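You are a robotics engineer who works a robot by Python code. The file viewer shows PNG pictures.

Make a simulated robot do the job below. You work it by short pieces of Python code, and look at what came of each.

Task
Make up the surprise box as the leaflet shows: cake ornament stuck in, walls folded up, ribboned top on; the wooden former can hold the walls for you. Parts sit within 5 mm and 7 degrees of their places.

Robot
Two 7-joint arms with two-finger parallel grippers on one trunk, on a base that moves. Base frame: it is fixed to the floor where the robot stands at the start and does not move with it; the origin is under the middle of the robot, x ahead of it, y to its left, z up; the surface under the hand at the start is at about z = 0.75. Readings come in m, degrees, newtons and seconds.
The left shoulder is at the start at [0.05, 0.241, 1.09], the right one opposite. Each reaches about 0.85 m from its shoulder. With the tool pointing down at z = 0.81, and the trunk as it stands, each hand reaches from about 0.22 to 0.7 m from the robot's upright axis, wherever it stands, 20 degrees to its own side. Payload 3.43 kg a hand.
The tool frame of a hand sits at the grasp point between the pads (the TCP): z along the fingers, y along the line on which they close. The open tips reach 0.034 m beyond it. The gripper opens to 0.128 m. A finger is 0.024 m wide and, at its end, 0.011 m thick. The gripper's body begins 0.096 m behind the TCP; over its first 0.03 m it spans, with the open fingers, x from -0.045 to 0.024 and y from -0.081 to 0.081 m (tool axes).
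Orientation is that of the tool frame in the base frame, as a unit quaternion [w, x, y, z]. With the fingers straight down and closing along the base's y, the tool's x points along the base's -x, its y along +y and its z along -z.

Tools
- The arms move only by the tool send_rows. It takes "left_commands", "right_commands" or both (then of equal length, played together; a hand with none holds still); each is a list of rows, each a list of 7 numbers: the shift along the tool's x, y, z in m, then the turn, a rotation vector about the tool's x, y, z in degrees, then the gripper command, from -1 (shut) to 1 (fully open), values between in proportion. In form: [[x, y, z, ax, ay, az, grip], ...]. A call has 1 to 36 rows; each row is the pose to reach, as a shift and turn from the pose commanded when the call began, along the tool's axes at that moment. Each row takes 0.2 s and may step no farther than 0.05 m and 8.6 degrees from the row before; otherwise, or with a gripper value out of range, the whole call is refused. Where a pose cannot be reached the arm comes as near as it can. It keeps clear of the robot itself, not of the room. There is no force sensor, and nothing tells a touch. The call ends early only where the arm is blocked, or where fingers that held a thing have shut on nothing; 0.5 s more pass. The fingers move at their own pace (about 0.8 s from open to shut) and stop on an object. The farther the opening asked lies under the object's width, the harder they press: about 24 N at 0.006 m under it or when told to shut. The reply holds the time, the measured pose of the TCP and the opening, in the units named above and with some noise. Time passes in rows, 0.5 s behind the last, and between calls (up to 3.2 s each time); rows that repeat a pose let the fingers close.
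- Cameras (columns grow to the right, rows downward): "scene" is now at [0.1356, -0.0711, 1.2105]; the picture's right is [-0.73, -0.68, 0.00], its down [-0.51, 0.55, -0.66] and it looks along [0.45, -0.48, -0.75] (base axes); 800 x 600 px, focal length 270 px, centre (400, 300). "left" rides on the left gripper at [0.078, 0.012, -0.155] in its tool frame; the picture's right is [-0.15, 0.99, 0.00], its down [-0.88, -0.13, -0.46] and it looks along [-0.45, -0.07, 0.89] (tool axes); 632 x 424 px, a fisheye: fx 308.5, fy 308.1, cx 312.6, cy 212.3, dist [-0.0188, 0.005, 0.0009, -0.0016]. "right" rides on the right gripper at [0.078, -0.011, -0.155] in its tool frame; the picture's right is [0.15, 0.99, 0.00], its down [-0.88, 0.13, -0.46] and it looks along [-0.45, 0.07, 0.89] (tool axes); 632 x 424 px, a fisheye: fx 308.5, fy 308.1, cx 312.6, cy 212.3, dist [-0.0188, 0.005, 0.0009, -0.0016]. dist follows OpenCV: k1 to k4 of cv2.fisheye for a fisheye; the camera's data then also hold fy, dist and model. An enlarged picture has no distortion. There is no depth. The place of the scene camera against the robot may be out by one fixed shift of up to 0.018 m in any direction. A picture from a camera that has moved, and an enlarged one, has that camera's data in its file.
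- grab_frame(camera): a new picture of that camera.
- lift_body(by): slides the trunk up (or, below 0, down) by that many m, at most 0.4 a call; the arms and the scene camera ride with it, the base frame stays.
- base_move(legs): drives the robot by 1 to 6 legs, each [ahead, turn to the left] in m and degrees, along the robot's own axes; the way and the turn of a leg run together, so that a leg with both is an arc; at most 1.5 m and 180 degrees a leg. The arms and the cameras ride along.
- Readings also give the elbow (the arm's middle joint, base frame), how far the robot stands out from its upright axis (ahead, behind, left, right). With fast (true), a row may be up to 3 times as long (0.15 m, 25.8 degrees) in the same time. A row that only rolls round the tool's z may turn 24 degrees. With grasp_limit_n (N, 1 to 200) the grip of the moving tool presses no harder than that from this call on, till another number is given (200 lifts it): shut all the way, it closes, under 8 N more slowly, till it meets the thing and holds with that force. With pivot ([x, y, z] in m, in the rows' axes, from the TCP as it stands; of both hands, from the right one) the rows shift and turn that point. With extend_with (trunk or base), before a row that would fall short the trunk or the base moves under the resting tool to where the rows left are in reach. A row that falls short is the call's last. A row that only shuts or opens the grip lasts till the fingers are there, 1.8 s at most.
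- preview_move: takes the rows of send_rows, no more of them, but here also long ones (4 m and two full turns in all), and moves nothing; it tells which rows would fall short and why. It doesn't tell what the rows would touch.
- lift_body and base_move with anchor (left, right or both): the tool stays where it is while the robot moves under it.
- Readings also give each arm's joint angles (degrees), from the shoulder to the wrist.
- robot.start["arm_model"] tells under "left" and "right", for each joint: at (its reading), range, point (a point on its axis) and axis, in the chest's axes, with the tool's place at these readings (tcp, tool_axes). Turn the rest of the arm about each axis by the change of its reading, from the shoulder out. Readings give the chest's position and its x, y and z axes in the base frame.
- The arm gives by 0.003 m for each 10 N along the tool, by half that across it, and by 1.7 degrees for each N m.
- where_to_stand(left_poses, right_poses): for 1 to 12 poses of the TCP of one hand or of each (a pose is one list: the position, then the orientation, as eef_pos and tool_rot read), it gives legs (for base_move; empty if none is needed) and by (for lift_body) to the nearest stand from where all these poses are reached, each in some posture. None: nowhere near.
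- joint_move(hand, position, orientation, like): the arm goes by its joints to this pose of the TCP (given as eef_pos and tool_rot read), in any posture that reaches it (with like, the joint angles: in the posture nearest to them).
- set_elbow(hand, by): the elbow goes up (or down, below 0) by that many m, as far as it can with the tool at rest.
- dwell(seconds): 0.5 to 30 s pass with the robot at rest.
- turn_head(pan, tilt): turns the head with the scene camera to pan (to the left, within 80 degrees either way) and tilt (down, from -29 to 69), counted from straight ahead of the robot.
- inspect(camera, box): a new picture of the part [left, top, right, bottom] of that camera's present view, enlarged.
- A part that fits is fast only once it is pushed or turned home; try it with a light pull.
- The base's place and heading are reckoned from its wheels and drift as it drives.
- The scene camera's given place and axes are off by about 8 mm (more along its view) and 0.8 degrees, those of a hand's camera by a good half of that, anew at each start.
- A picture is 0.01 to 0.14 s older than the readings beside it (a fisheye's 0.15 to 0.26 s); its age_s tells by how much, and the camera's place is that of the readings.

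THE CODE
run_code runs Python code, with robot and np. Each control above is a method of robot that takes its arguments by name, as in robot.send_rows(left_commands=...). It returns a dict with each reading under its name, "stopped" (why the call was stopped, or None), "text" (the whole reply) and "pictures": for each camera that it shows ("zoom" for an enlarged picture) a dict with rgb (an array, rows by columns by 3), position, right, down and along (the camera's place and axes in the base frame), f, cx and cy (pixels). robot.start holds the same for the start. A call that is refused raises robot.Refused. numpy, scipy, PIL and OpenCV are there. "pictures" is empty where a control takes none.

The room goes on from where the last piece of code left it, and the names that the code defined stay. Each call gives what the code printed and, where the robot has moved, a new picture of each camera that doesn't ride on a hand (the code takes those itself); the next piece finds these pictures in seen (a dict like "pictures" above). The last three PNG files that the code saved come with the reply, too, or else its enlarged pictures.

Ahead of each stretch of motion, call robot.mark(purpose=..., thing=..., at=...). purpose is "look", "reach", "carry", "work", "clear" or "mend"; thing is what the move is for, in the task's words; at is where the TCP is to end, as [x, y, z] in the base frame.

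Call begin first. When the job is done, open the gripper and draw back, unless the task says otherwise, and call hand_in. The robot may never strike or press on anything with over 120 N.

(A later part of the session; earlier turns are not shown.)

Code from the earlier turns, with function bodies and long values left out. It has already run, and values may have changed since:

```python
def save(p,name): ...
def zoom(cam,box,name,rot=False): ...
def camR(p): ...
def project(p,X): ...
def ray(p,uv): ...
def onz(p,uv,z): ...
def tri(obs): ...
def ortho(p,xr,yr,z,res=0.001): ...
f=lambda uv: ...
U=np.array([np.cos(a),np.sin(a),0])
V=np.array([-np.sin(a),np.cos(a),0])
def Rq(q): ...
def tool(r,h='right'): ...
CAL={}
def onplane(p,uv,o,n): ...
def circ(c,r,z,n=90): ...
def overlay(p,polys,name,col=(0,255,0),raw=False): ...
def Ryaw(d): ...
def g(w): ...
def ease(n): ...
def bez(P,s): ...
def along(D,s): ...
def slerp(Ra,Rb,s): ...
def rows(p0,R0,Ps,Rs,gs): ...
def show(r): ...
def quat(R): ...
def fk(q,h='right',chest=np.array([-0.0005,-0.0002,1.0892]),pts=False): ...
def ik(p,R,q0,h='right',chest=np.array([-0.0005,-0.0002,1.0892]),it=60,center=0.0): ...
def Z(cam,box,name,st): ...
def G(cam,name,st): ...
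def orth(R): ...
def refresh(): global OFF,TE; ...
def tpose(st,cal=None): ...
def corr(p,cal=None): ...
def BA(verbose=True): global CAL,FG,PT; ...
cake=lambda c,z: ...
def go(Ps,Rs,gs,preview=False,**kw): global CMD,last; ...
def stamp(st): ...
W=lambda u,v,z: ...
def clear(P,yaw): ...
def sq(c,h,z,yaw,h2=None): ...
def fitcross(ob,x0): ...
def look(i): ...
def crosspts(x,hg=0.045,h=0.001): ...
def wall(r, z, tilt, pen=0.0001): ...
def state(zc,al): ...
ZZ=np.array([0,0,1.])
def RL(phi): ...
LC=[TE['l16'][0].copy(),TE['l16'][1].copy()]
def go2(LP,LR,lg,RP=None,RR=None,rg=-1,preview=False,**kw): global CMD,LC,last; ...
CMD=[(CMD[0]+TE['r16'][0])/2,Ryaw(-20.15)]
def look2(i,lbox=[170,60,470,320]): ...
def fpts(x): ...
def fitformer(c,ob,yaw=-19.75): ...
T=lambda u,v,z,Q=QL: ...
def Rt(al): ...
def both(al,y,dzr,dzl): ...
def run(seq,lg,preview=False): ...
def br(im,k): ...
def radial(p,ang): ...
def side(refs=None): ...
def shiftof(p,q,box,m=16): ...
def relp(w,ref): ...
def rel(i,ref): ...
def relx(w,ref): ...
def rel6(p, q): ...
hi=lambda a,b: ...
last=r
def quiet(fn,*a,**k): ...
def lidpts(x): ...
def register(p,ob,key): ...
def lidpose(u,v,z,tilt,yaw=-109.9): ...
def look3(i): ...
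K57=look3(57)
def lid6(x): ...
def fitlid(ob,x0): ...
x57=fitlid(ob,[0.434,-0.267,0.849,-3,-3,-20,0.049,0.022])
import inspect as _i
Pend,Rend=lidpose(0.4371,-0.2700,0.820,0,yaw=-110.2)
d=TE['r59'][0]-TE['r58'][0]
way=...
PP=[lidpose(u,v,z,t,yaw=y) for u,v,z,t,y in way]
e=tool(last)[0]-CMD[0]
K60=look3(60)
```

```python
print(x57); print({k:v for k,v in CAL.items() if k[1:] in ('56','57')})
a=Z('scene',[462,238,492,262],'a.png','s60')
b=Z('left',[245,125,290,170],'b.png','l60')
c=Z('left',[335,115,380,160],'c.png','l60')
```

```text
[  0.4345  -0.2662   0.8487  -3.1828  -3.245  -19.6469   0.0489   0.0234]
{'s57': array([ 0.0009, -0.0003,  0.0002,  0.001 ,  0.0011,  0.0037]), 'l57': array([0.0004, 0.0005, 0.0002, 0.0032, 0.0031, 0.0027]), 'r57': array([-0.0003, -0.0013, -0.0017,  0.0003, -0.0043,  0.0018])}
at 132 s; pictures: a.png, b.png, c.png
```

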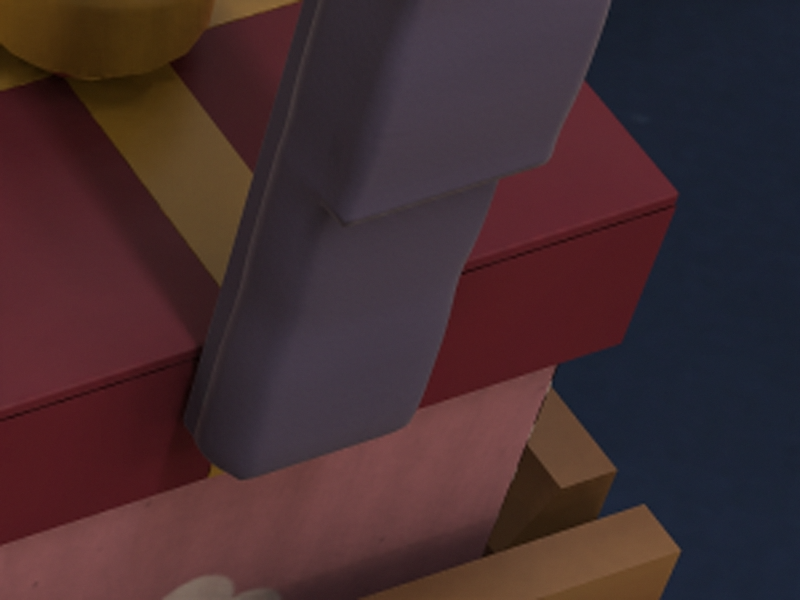

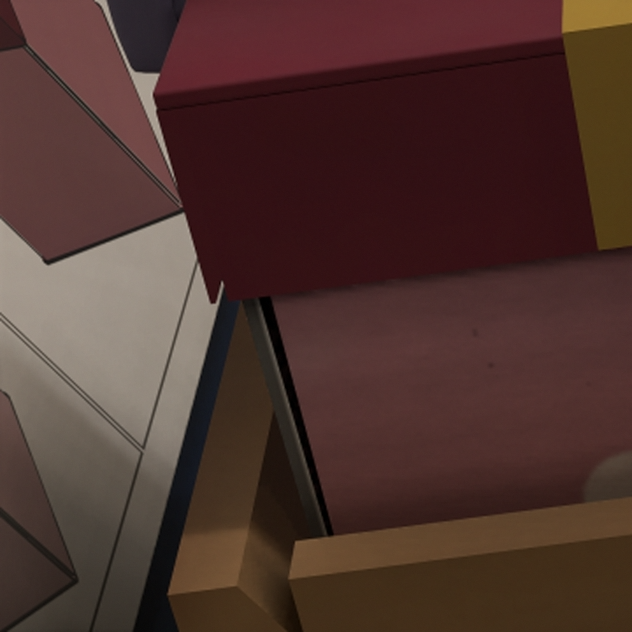

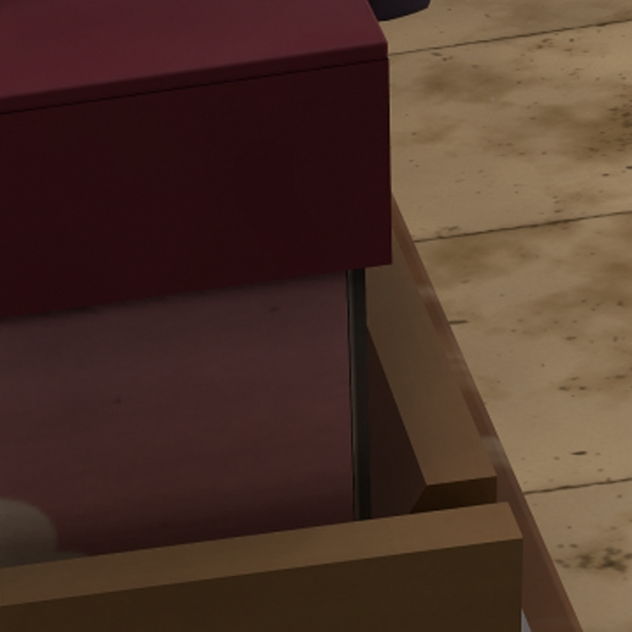

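```python
Rr,Ss,Ll=K60
CAL['s60']=CAL['s57'].copy(); CAL['l60']=CAL['l57'].copy(); CAL['r60']=CAL['r57'].copy()
P=fpts([0.4368,-0.2710,0,-19.75])
for p in K60:
    print(p['cam'],{n:project(corr(p),X).round(1).tolist() for n,X in P.items()})
print('57')
for p in K57:
    print(p['cam'],{n:project(corr(p),X).round(1).tolist() for n,X in P.items()})
print(shiftof(K57[1],Ss,[120,420,420,590]),shiftof(K57[2],Ll,[110,420,540,610]),shiftof(K57[0],Rr,[200,220,400,480]))
```

```text
right {'NLt': [131.2, 95.3], 'FLt': [489.7, 151.6], 'NRt': [123.4, 414.4], 'FRt': [409.4, 449.4], 'NLb': [163.3, 88.7], 'FLb': [451.6, 134.4], 'NRb': [151.1, 356.6], 'screw': [315.0, 79.1]}
scene {'NLt': [298.5, 501.1], 'FLt': [130.7, 227.4], 'NRt': [650.3, 381.8], 'FRt': [453.0, 132.8], 'NLb': [275.8, 609.9], 'FLb': [123.6, 346.9], 'NRb': [598.9, 495.7], 'screw': [163.2, 470.2]}
left {'NLt': [537.2, 370.3], 'FLt': [102.6, 428.0], 'NRt': [464.8, 204.2], 'FRt': [144.0, 250.0], 'NLb': [533.6, 532.0], 'FLb': [151.0, 579.2], 'NRb': [468.7, 342.6], 'screw': [340.3, 566.7]}
57
right {'NLt': [136.2, 104.4], 'FLt': [478.2, 158.5], 'NRt': [128.2, 406.4], 'FRt': [399.2, 433.8], 'NLb': [159.1, 87.0], 'FLb': [438.7, 132.4], 'NRb': [148.0, 345.9], 'screw': [308.6, 79.6]}
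scene {'NLt': [298.5, 501.1], 'FLt': [130.6, 227.4], 'NRt': [650.3, 381.8], 'FRt': [452.9, 132.7], 'NLb': [275.7, 609.9], 'FLb': [123.5, 346.9], 'NRb': [598.8, 495.7], 'screw': [163.1, 470.2]}
left {'NLt': [537.3, 370.3], 'FLt': [102.6, 428.0], 'NRt': [464.8, 204.1], 'FRt': [144.0, 250.0], 'NLb': [533.7, 532.0], 'FLb': [151.1, 579.2], 'NRb': [468.8, 342.6], 'screw': [340.4, 566.7]}
(array([ 0.31, -0.03], dtype=float32), 0.97) (array([-0.06, -0.11], dtype=float32), 0.992) (array([0.03, 0.02], dtype=float32), 0.973)
at 132 s; pictures: none, as the robot has not moved
```

```python
ob=[(Ss,'NLt',(342,341)),(Ss,'NLb',(333,395)),(Ss,'FLt',(190,115)),(Ss,'FLb',(185,175)),(Ss,'NRt',(649,243)),(Ss,'NRb',(627,301)),(Ss,'FRt',(475,35)),
(Ll,'FLt',(97,220)),(Ll,'FLb',(118,307)),(Ll,'NLt',(481,168)),(Ll,'NLb',(483,259)),(Ll,'FRt',(134,105)),(Ll,'NRt',(432,63)),
(Rr,'NLt',(132,163)),(Rr,'FLt',(487,215)),(Rr,'NRt',(121,466)),(Rr,'FRt',(407,502))]
x60=fitlid(ob,x57)
```

```text
[  0.4369  -0.2715   0.836   -0.2668  -0.2932 -19.8975   0.0488   0.0238]
[ 0.6 -1.6 -2.6  1.   1.5 -2.5  1.1 -2.6 -0.1 -1.4 -1.9 -1.2  0.3 -2.5
  1.4  2.6  3.7  0.3  2.   1.3  0.9 -0.1  3.6  1.9 -1.3  1.5 -1.8 -1.6
  2.3  1.5  0.5  1.7  1.4  0.5]
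NLb 0.388 -0.2228 0.8355
NRb 0.3882 -0.3204 0.836
FLb 0.4856 -0.2227 0.836
FRb 0.4857 -0.3202 0.8365
at 132 s; pictures: none, as the robot has not moved
```

```python
Pend,Rend=lidpose(0.4372,-0.2693,0.8170,0,yaw=-110.2)
robot.mark(purpose="work",thing="ribboned top",at=[float(x) for x in Pend])
zs=[0.8345,0.8325,0.8300,0.8272,0.8245,0.8222,0.8203,0.8188,0.8177,0.8170,0.8170,0.8170]
vs=[-0.2697,-0.2695]+[-0.2693]*10
PP=[lidpose(0.4372,v,z,0,yaw=-110.2) for v,z in zip(vs,zs)]
r=go([p for p,_ in PP],[R for _,R in PP],-1)
e=tool(last)[0]-CMD[0]; print(e@U,e@V,e[2])
K61=look3(61)
print(shiftof(K57[0],K61[0],[200,220,400,480]))
```

```text
rows 12 max step 0.0028 0.0
every row is in reach
t 134.9 stopped None
right [ 0.3183 -0.4032  0.8652] rot [  -0.07   -0.09 -110.11] w 0.0978 [90.9, 56.9, -88.8, 108.2, -88.9, 91.8, -38.7] [0.052, -0.5421, 1.0911]
left [ 0.3713 -0.2593  0.8399] rot [ 0.3  77.84 70.69] w 0.128 [53.7, 28.1, -77.8, 92.0, 131.5, -28.3, 102.6] [0.3895, 0.2488, 0.9247]
chest [-0.0008, 0.0005, 1.0894] [-0.0017, 0.0023, -20.4]
cmd [ 0.319  -0.4021  0.8622] err [-0.0007 -0.0011  0.003 ]
-0.0002540008821038988 -0.0012704950953836118 0.0029523589433364528
r61 [ 0.3185 -0.4026  0.865 ] [  -0.05   -0.07 -110.21]
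l61 [ 0.3712 -0.2586  0.8395] [-0.55 77.8  69.65]
(array([-0.02,  0.07], dtype=float32), 0.973)
at 135 s; pictures: scene, a.png, b.png, c.png
```

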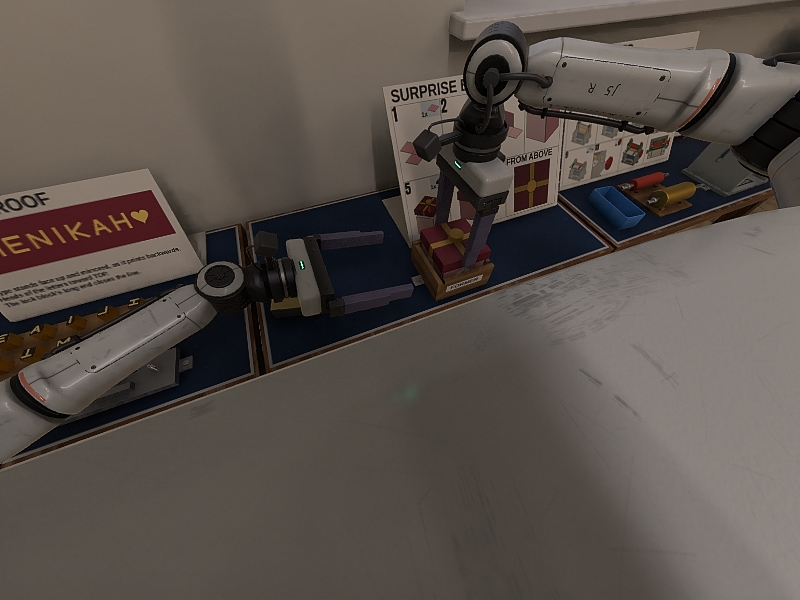

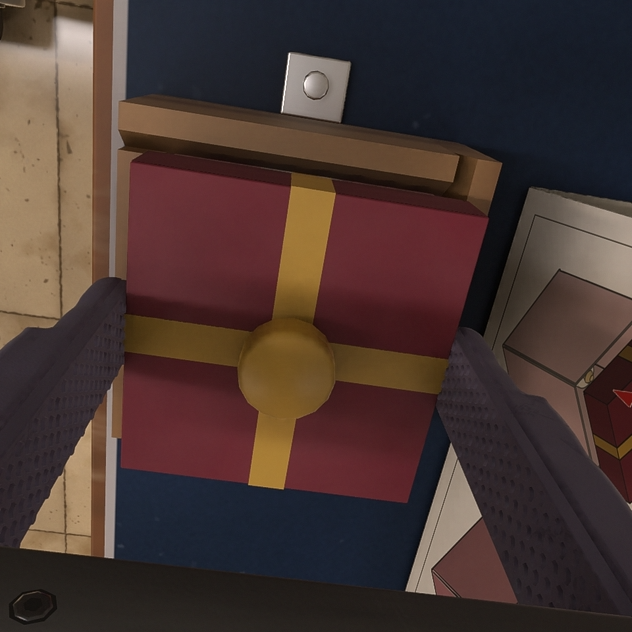

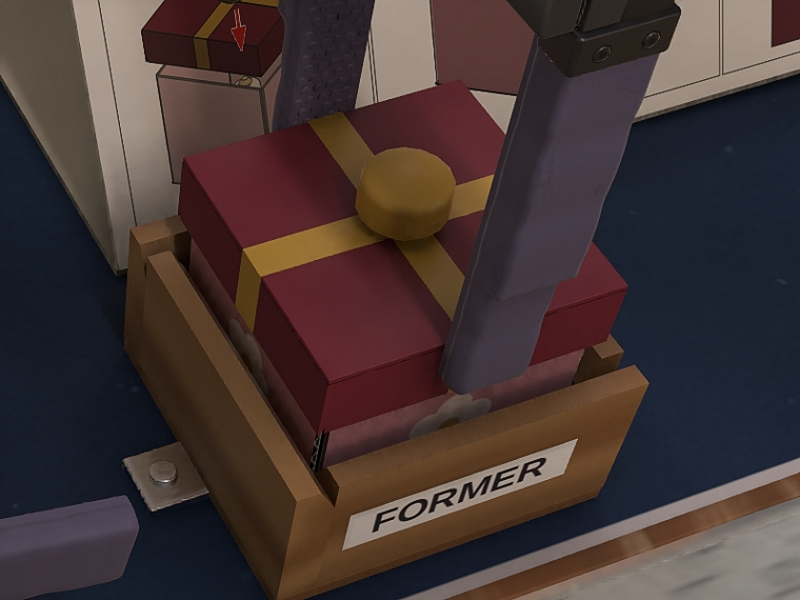

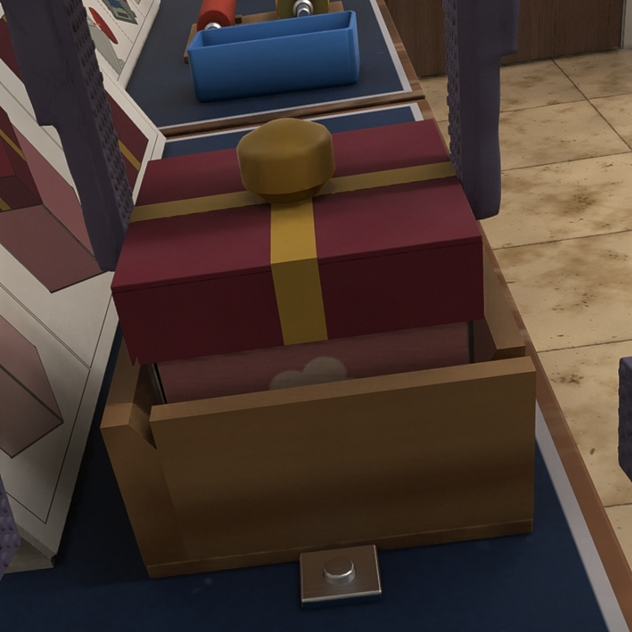

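```python
Rr,Ss,Ll=K61
CAL['s61']=CAL['s57'].copy(); CAL['l61']=CAL['l57'].copy(); CAL['r61']=CAL['r57'].copy()
print('former',shiftof(K57[1],Ss,[120,470,420,590]),shiftof(K57[2],Ll,[110,420,540,610]))
print('flower',shiftof(K60[2],Ll,[295,352,350,366],m=6),shiftof(K60[1],Ss,[412,404,470,420],m=6))
for p in K61:
    print(p['cam'],{n:project(corr(p),X).round(1).tolist() for n,X in P.items()})
ob=[(Ss,'NLt',(329,381)),(Ss,'NLb',(321,431)),(Ss,'FLt',(183,157)),(Ss,'FLb',(178,214)),(Ss,'NRt',(628,285)),(Ss,'NRb',(607,340)),(Ss,'FRt',(460,80)),
(Ll,'FLt',(111,287)),(Ll,'FLb',(130,367)),(Ll,'NLt',(482,235)),(Ll,'NLb',(484,318)),(Ll,'FRt',(145,162)),(Ll,'NRt',(435,120)),
(Rr,'NLt',(132,163)),(Rr,'FLt',(487,215)),(Rr,'NRt',(121,466)),(Rr,'FRt',(407,502))]
x61=fitlid(ob,x57)
```

```text
former (array([-0.3 , -0.11], dtype=float32), 0.995) (array([-0.84,  0.37], dtype=float32), 0.989)
flower (array([-0.82,  1.97], dtype=float32), 0.988) (array([-0.27,  0.21], dtype=float32), 0.917)
right {'NLt': [116.1, 100.9], 'FLt': [503.3, 161.1], 'NRt': [111.1, 439.7], 'FRt': [415.5, 475.8], 'NLb': [153.3, 93.3], 'FLb': [459.9, 141.4], 'NRb': [142.3, 374.7], 'screw': [314.8, 83.0]}
scene {'NLt': [297.9, 500.7], 'FLt': [130.2, 227.4], 'NRt': [649.4, 381.6], 'FRt': [452.2, 132.9], 'NLb': [275.2, 609.5], 'FLb': [123.2, 346.8], 'NRb': [598.1, 495.4], 'screw': [162.7, 470.0]}
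left {'NLt': [536.0, 370.5], 'FLt': [101.7, 428.3], 'NRt': [463.9, 204.4], 'FRt': [143.3, 250.3], 'NLb': [532.6, 532.1], 'FLb': [150.3, 579.4], 'NRb': [468.1, 342.8], 'screw': [339.4, 566.8]}
[  0.4372  -0.2707   0.8188   0.1171   0.1319 -19.9881   0.0489   0.0233]
[ 0.4 -1.  -2.9  2.1  0.6 -0.1  0.5 -1.  -0.3  0.2 -1.4 -0.3  0.2 -0.8
  1.3  1.6  4.  -1.8 -0.3  1.3 -0.6 -0.6  3.   1.3 -3.2  0.9 -2.8 -1.7
  3.6  1.7 -0.5  3.2  1.7  1.1]
NLb 0.3882 -0.2218 0.819
NRb 0.3883 -0.3196 0.8188
FLb 0.4861 -0.2218 0.8188
FRb 0.4861 -0.3196 0.8186
at 135 s; pictures: none, as the robot has not moved
```

```python
zs=[0.8160,0.8150,0.8142,0.8140,0.8140]
PP=[lidpose(0.4372,-0.2694,z,0,yaw=-110.2) for z in zs]
z0=tool(last)[0][2]
r=go([p for p,_ in PP],[R for _,R in PP],-1)
e=tool(last)[0]-CMD[0]; print(e@U,e@V,e[2],'dz',tool(last)[0][2]-z0)
K62=look3(62)
print('slip',shiftof(K57[0],K62[0],[200,220,400,480]))
print('lid',shiftof(K61[2],K62[2],[200,110,400,340]),'former',shiftof(K61[2],K62[2],[110,420,540,610]))
```

```text
rows 5 max step 0.001 0.0
every row is in reach
t 136.0 stopped None
right [ 0.3183 -0.4032  0.8651] rot [  -0.13   -0.19 -110.11] w 0.0978 [90.8, 56.8, -88.8, 108.1, -88.9, 91.8, -38.7] [0.052, -0.5421, 1.0911]
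left [ 0.371  -0.2591  0.8402] rot [ 0.02 77.89 70.34] w 0.128 [53.7, 28.1, -77.8, 92.0, 131.5, -28.3, 102.6] [0.3895, 0.2488, 0.9247]
chest [-0.0014, 0.0012, 1.0882] [-0.0017, 0.0023, -20.4]
cmd [ 0.3189 -0.4022  0.8592] err [-0.0006 -0.001   0.0059]
-0.00025400088210386016 -0.0011704950953836974 0.0058523589433364664 dz -9.999999999998899e-05
r62 [ 0.3185 -0.4026  0.8649] [  -0.05   -0.08 -110.21]
l62 [ 0.3709 -0.2585  0.8398] [-0.72 77.81 69.47]
slip (array([-0.02,  0.09], dtype=float32), 0.973)
lid (array([-0.68,  0.44], dtype=float32), 0.995) former (array([-0.48,  0.26], dtype=float32), 0.992)
at 136 s; pictures: scene, a.png, b.png, c.png
```

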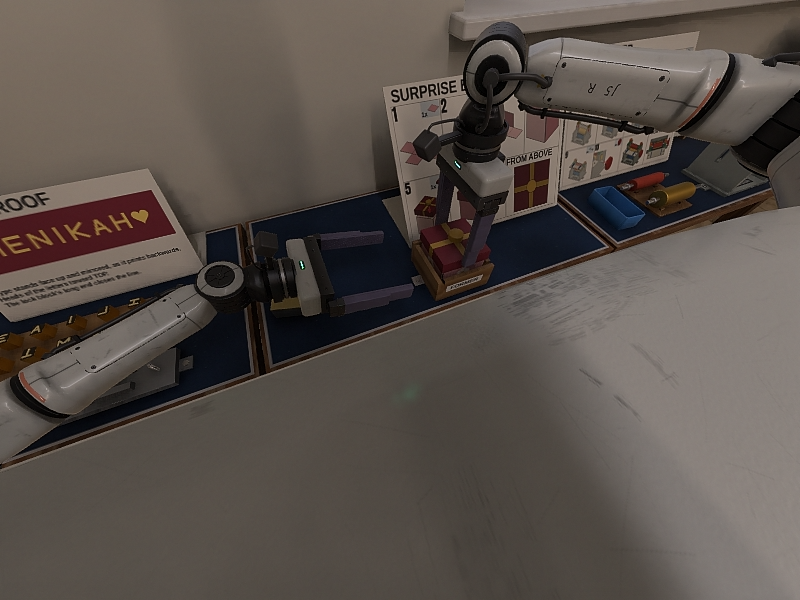

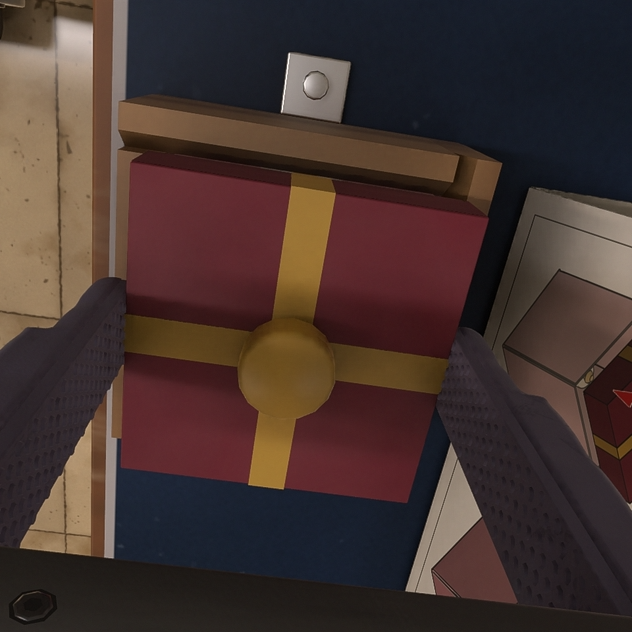

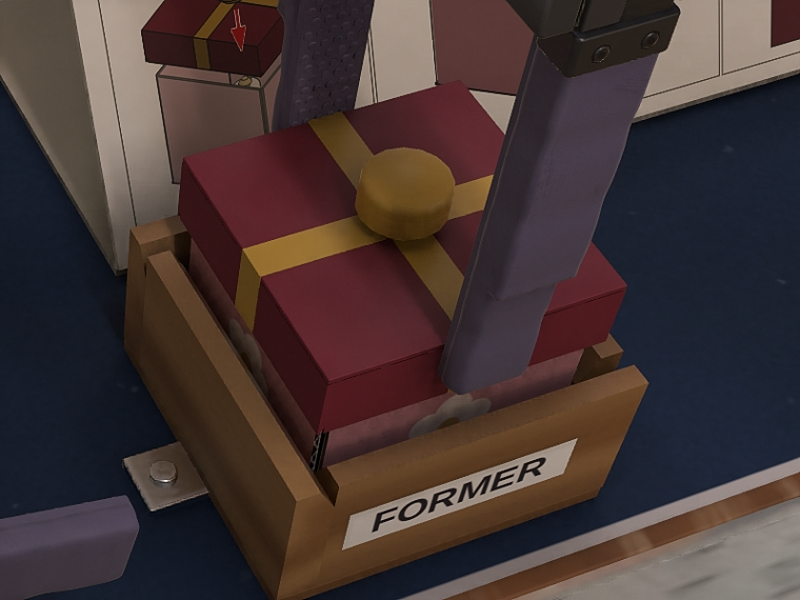

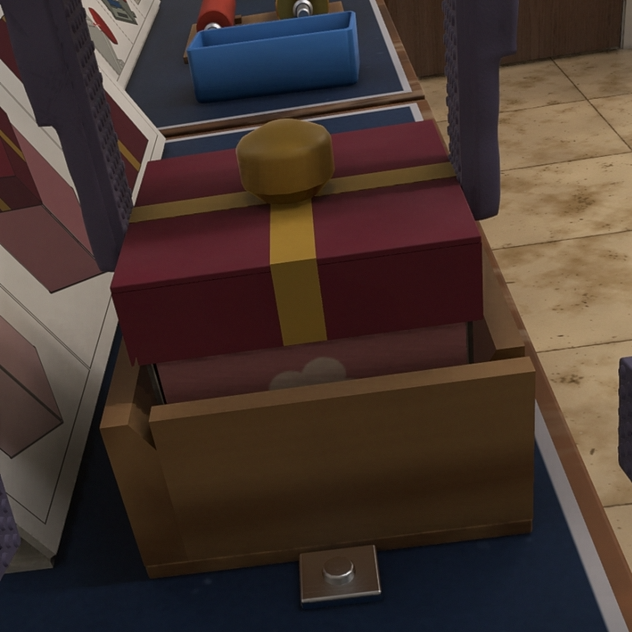

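```python
Pup=W(0.395,-0.285,0.975)
robot.mark(purpose="clear",thing="ribboned top",at=[float(x) for x in Pup])
zs=[0.8165,0.8183,0.8186,0.8188,0.8190,0.8192]
PP=[lidpose(0.4372,-0.2694,z,0,yaw=-110.2) for z in zs]
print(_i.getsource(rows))
r=go([p for p,_ in PP],[R for _,R in PP],[-1,g(0.120),g(0.120),g(0.120),g(0.120),g(0.120)])
K63=look3(63)
print('lid',shiftof(K61[2],K63[2],[200,110,400,340]),'former',shiftof(K61[2],K63[2],[110,420,540,610]))
```

```text
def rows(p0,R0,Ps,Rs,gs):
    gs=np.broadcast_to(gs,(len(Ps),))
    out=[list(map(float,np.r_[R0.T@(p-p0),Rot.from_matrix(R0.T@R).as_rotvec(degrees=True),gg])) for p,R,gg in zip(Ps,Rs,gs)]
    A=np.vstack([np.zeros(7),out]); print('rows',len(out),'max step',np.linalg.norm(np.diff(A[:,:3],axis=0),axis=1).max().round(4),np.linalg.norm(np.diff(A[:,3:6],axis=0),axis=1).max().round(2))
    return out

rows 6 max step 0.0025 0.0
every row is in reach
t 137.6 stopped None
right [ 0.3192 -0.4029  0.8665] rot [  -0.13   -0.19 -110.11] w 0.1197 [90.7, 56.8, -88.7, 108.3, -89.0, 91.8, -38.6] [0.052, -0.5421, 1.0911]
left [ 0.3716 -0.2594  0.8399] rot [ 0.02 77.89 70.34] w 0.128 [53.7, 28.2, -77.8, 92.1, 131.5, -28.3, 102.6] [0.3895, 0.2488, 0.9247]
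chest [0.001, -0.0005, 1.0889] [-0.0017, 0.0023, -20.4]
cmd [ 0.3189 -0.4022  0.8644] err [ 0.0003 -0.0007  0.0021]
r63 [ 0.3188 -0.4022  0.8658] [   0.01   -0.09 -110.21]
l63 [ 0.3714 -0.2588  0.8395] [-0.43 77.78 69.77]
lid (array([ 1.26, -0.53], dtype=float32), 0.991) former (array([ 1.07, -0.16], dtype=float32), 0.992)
at 138 s; pictures: scene, a.png, b.png, c.png
```

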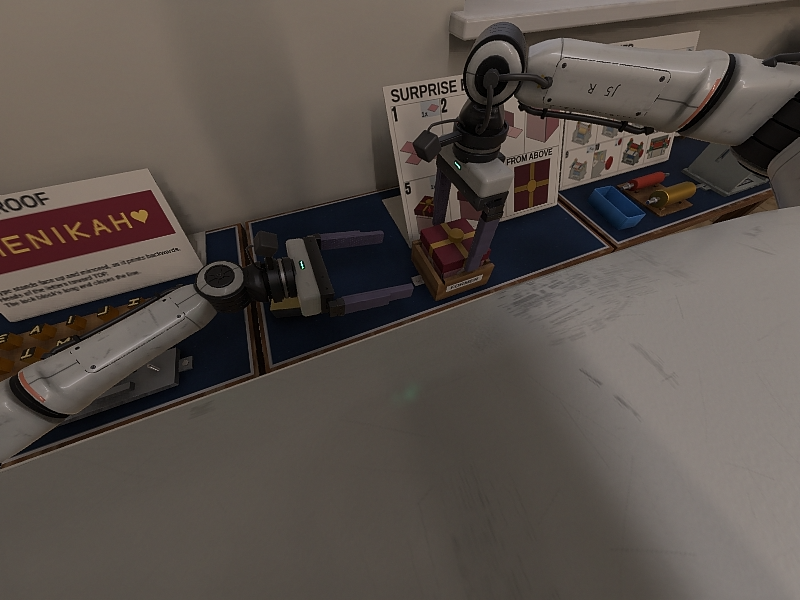

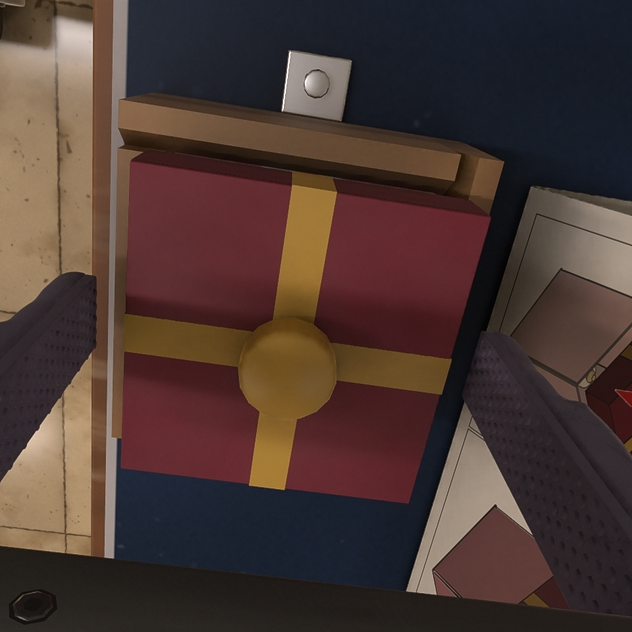

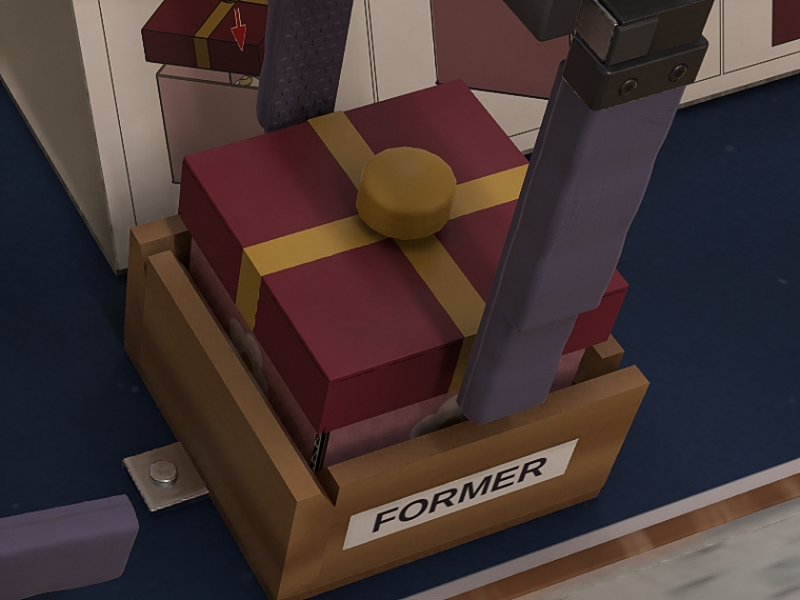

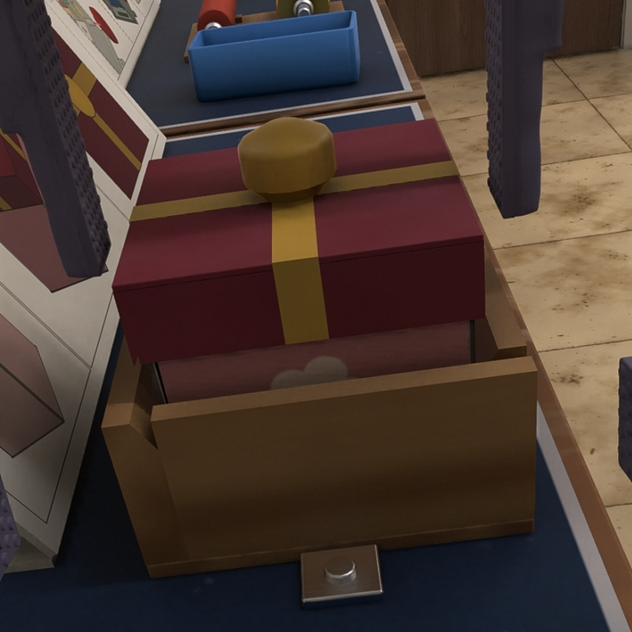

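```python
p0=CMD[0].copy(); l0=LC[0].copy()
Pup=W(0.410,-0.285,0.985)
robot.mark(purpose="clear",thing="ribboned top",at=[float(x) for x in Pup])
ss=ease(9)
RP=[bez([p0,p0+0.06*ZZ,p0+0.105*ZZ,Pup],s) for s in ss]
l1=l0+0.04*V+0.07*ZZ
LP=[l0+(l1-l0)*s for s in ss]
for p in RP: print(round(p@U,4),round(p@V,4),round(p[2],4))
r=go2(LP,LC[1],1,RP,CMD[1],[g(0.120)]*3+[1]*6)
stamp('r64'); stamp('l64')
a=Z('right',[170,20,470,320],'a.png','r64'); b=Z('scene',[405,205,505,300],'b.png','s64'); c=Z('left',[225,130,405,310],'c.png','l64')
print(shiftof(K63[1],b,[200,100,440,400]),shiftof(K63[1],b,[120,470,420,590]))
```

```text
0.4373 -0.2688 0.8689
0.4372 -0.2689 0.881
0.437 -0.269 0.8984
0.4362 -0.2695 0.919
0.434 -0.2708 0.9406
0.4291 -0.2737 0.9604
0.4213 -0.2783 0.9751
0.4134 -0.283 0.9828
0.41 -0.285 0.985
rows 9 max step 0.0134 0.0
rows 9 max step 0.0217 0.0
every row is in reach
t 139.8 stopped None
right [ 0.2861 -0.409   0.9853] rot [  -0.07   -0.09 -110.11] w 0.1277 [104.3, 59.6, -82.3, 109.1, -76.2, 106.3, -38.1] [0.033, -0.5425, 1.1296]
left [ 0.3836 -0.2216  0.9111] rot [ 0.64 77.79 70.96] w 0.128 [61.6, 37.2, -77.0, 102.1, 131.9, -29.5, 112.4] [0.4047, 0.2903, 0.968]
chest [0.0005, 0.0006, 1.0873] [-0.0017, 0.0023, -20.4]
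left err [-0.0009 -0.0003  0.002 ]
right err [-0.0017 -0.001   0.0003]
r64 [ 0.2866 -0.4084  0.9858] [   0.16   -0.06 -110.19]
l64 [ 0.3842 -0.2211  0.9108] [ 0.44 77.81 70.63]
(array([ 0.57, -3.28], dtype=float32), 0.932) (array([ 0.59, -2.51], dtype=float32), 0.956)
at 140 s; pictures: scene, a.png, b.png, c.png
```

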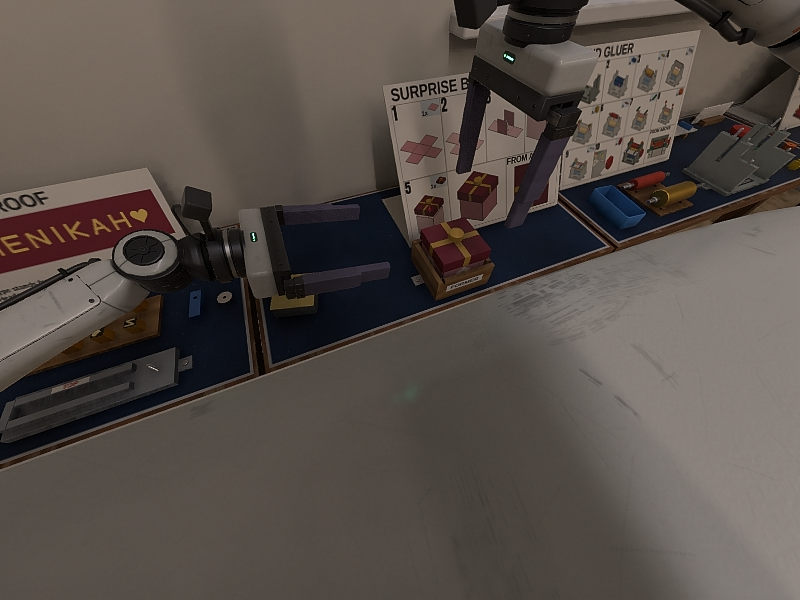

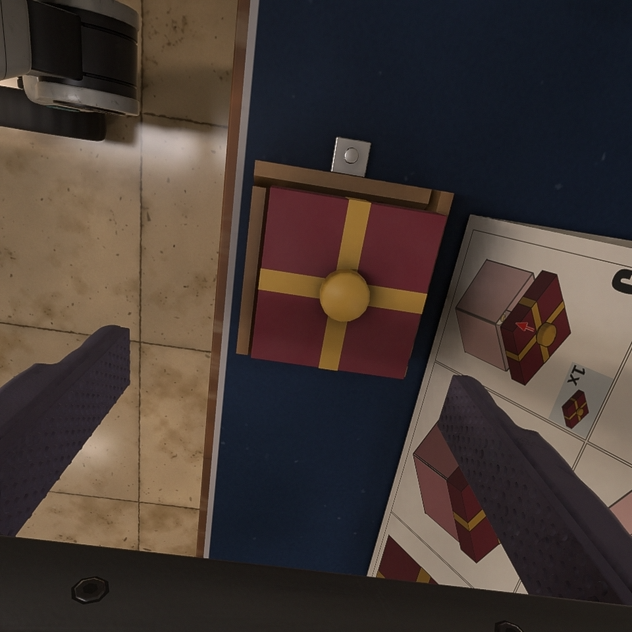

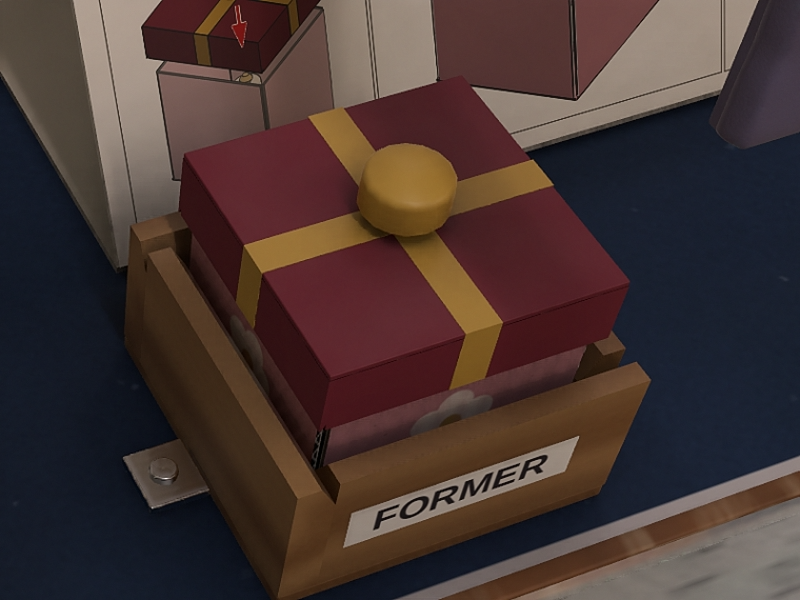

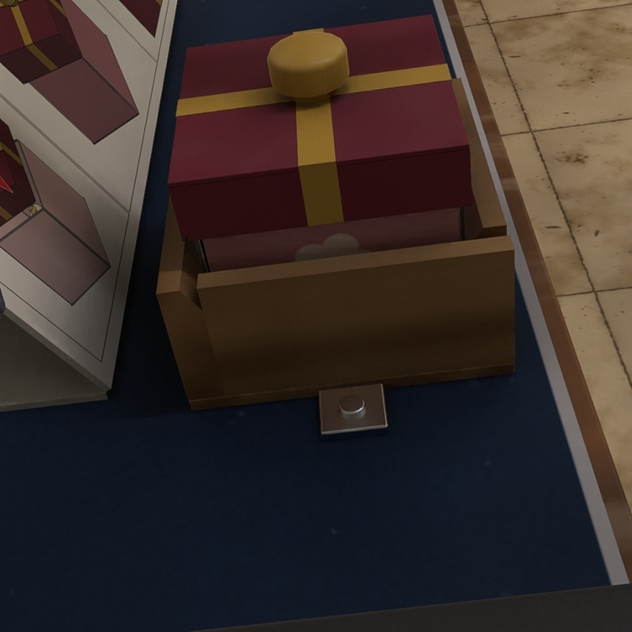

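```python
from PIL import Image
Image.fromarray(robot.start['pictures']['scene']['rgb']).save('a.png')
b=Z('scene',[370,60,590,310],'b.png','s65')
c=Z('scene',[150,170,450,395],'c.png','s65')
```

```text
at 140 s; pictures: a.png, b.png, c.png
```

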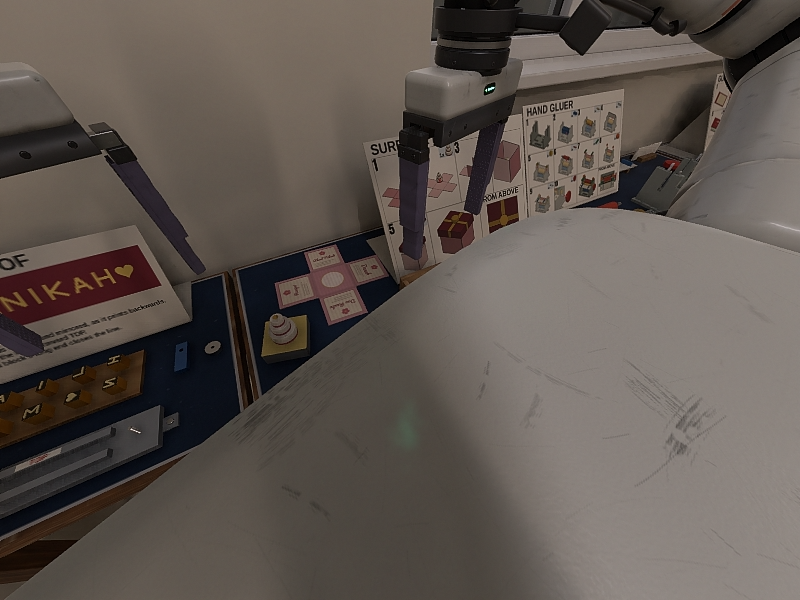

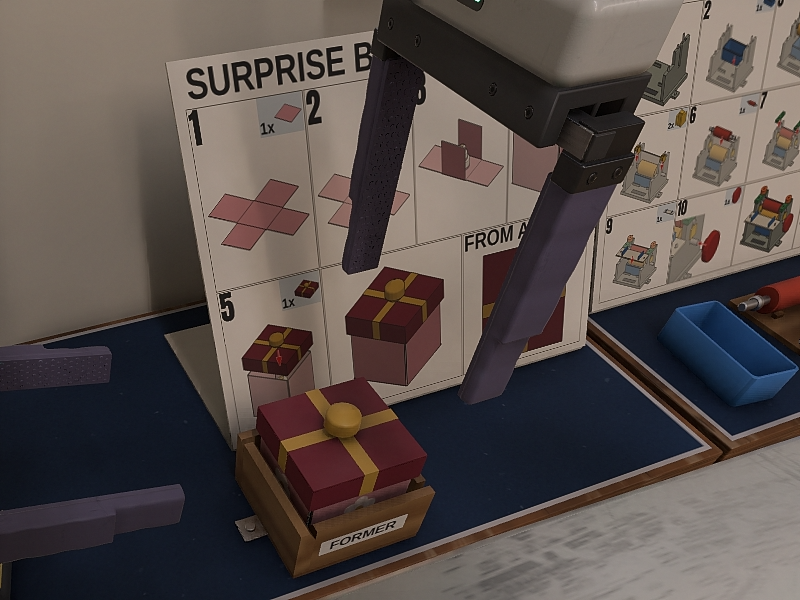

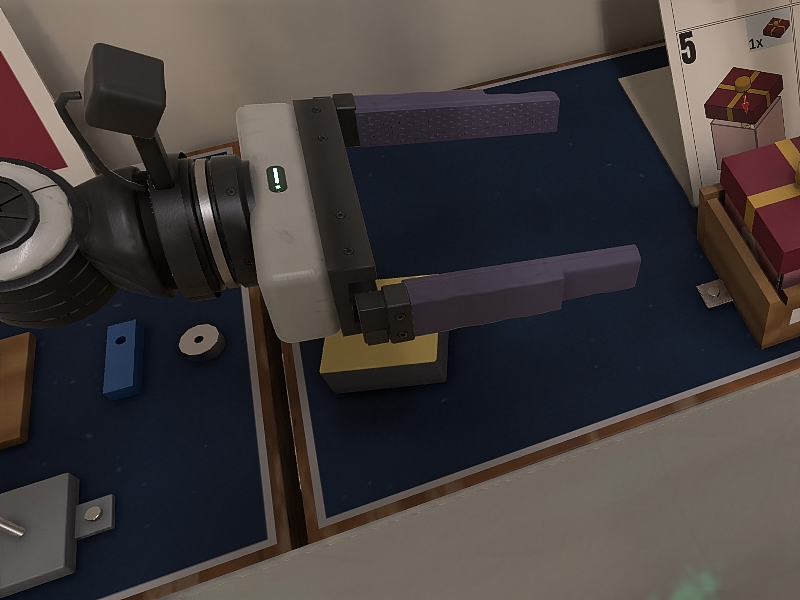

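Request:
hand_in()

```text
Handed in.
```

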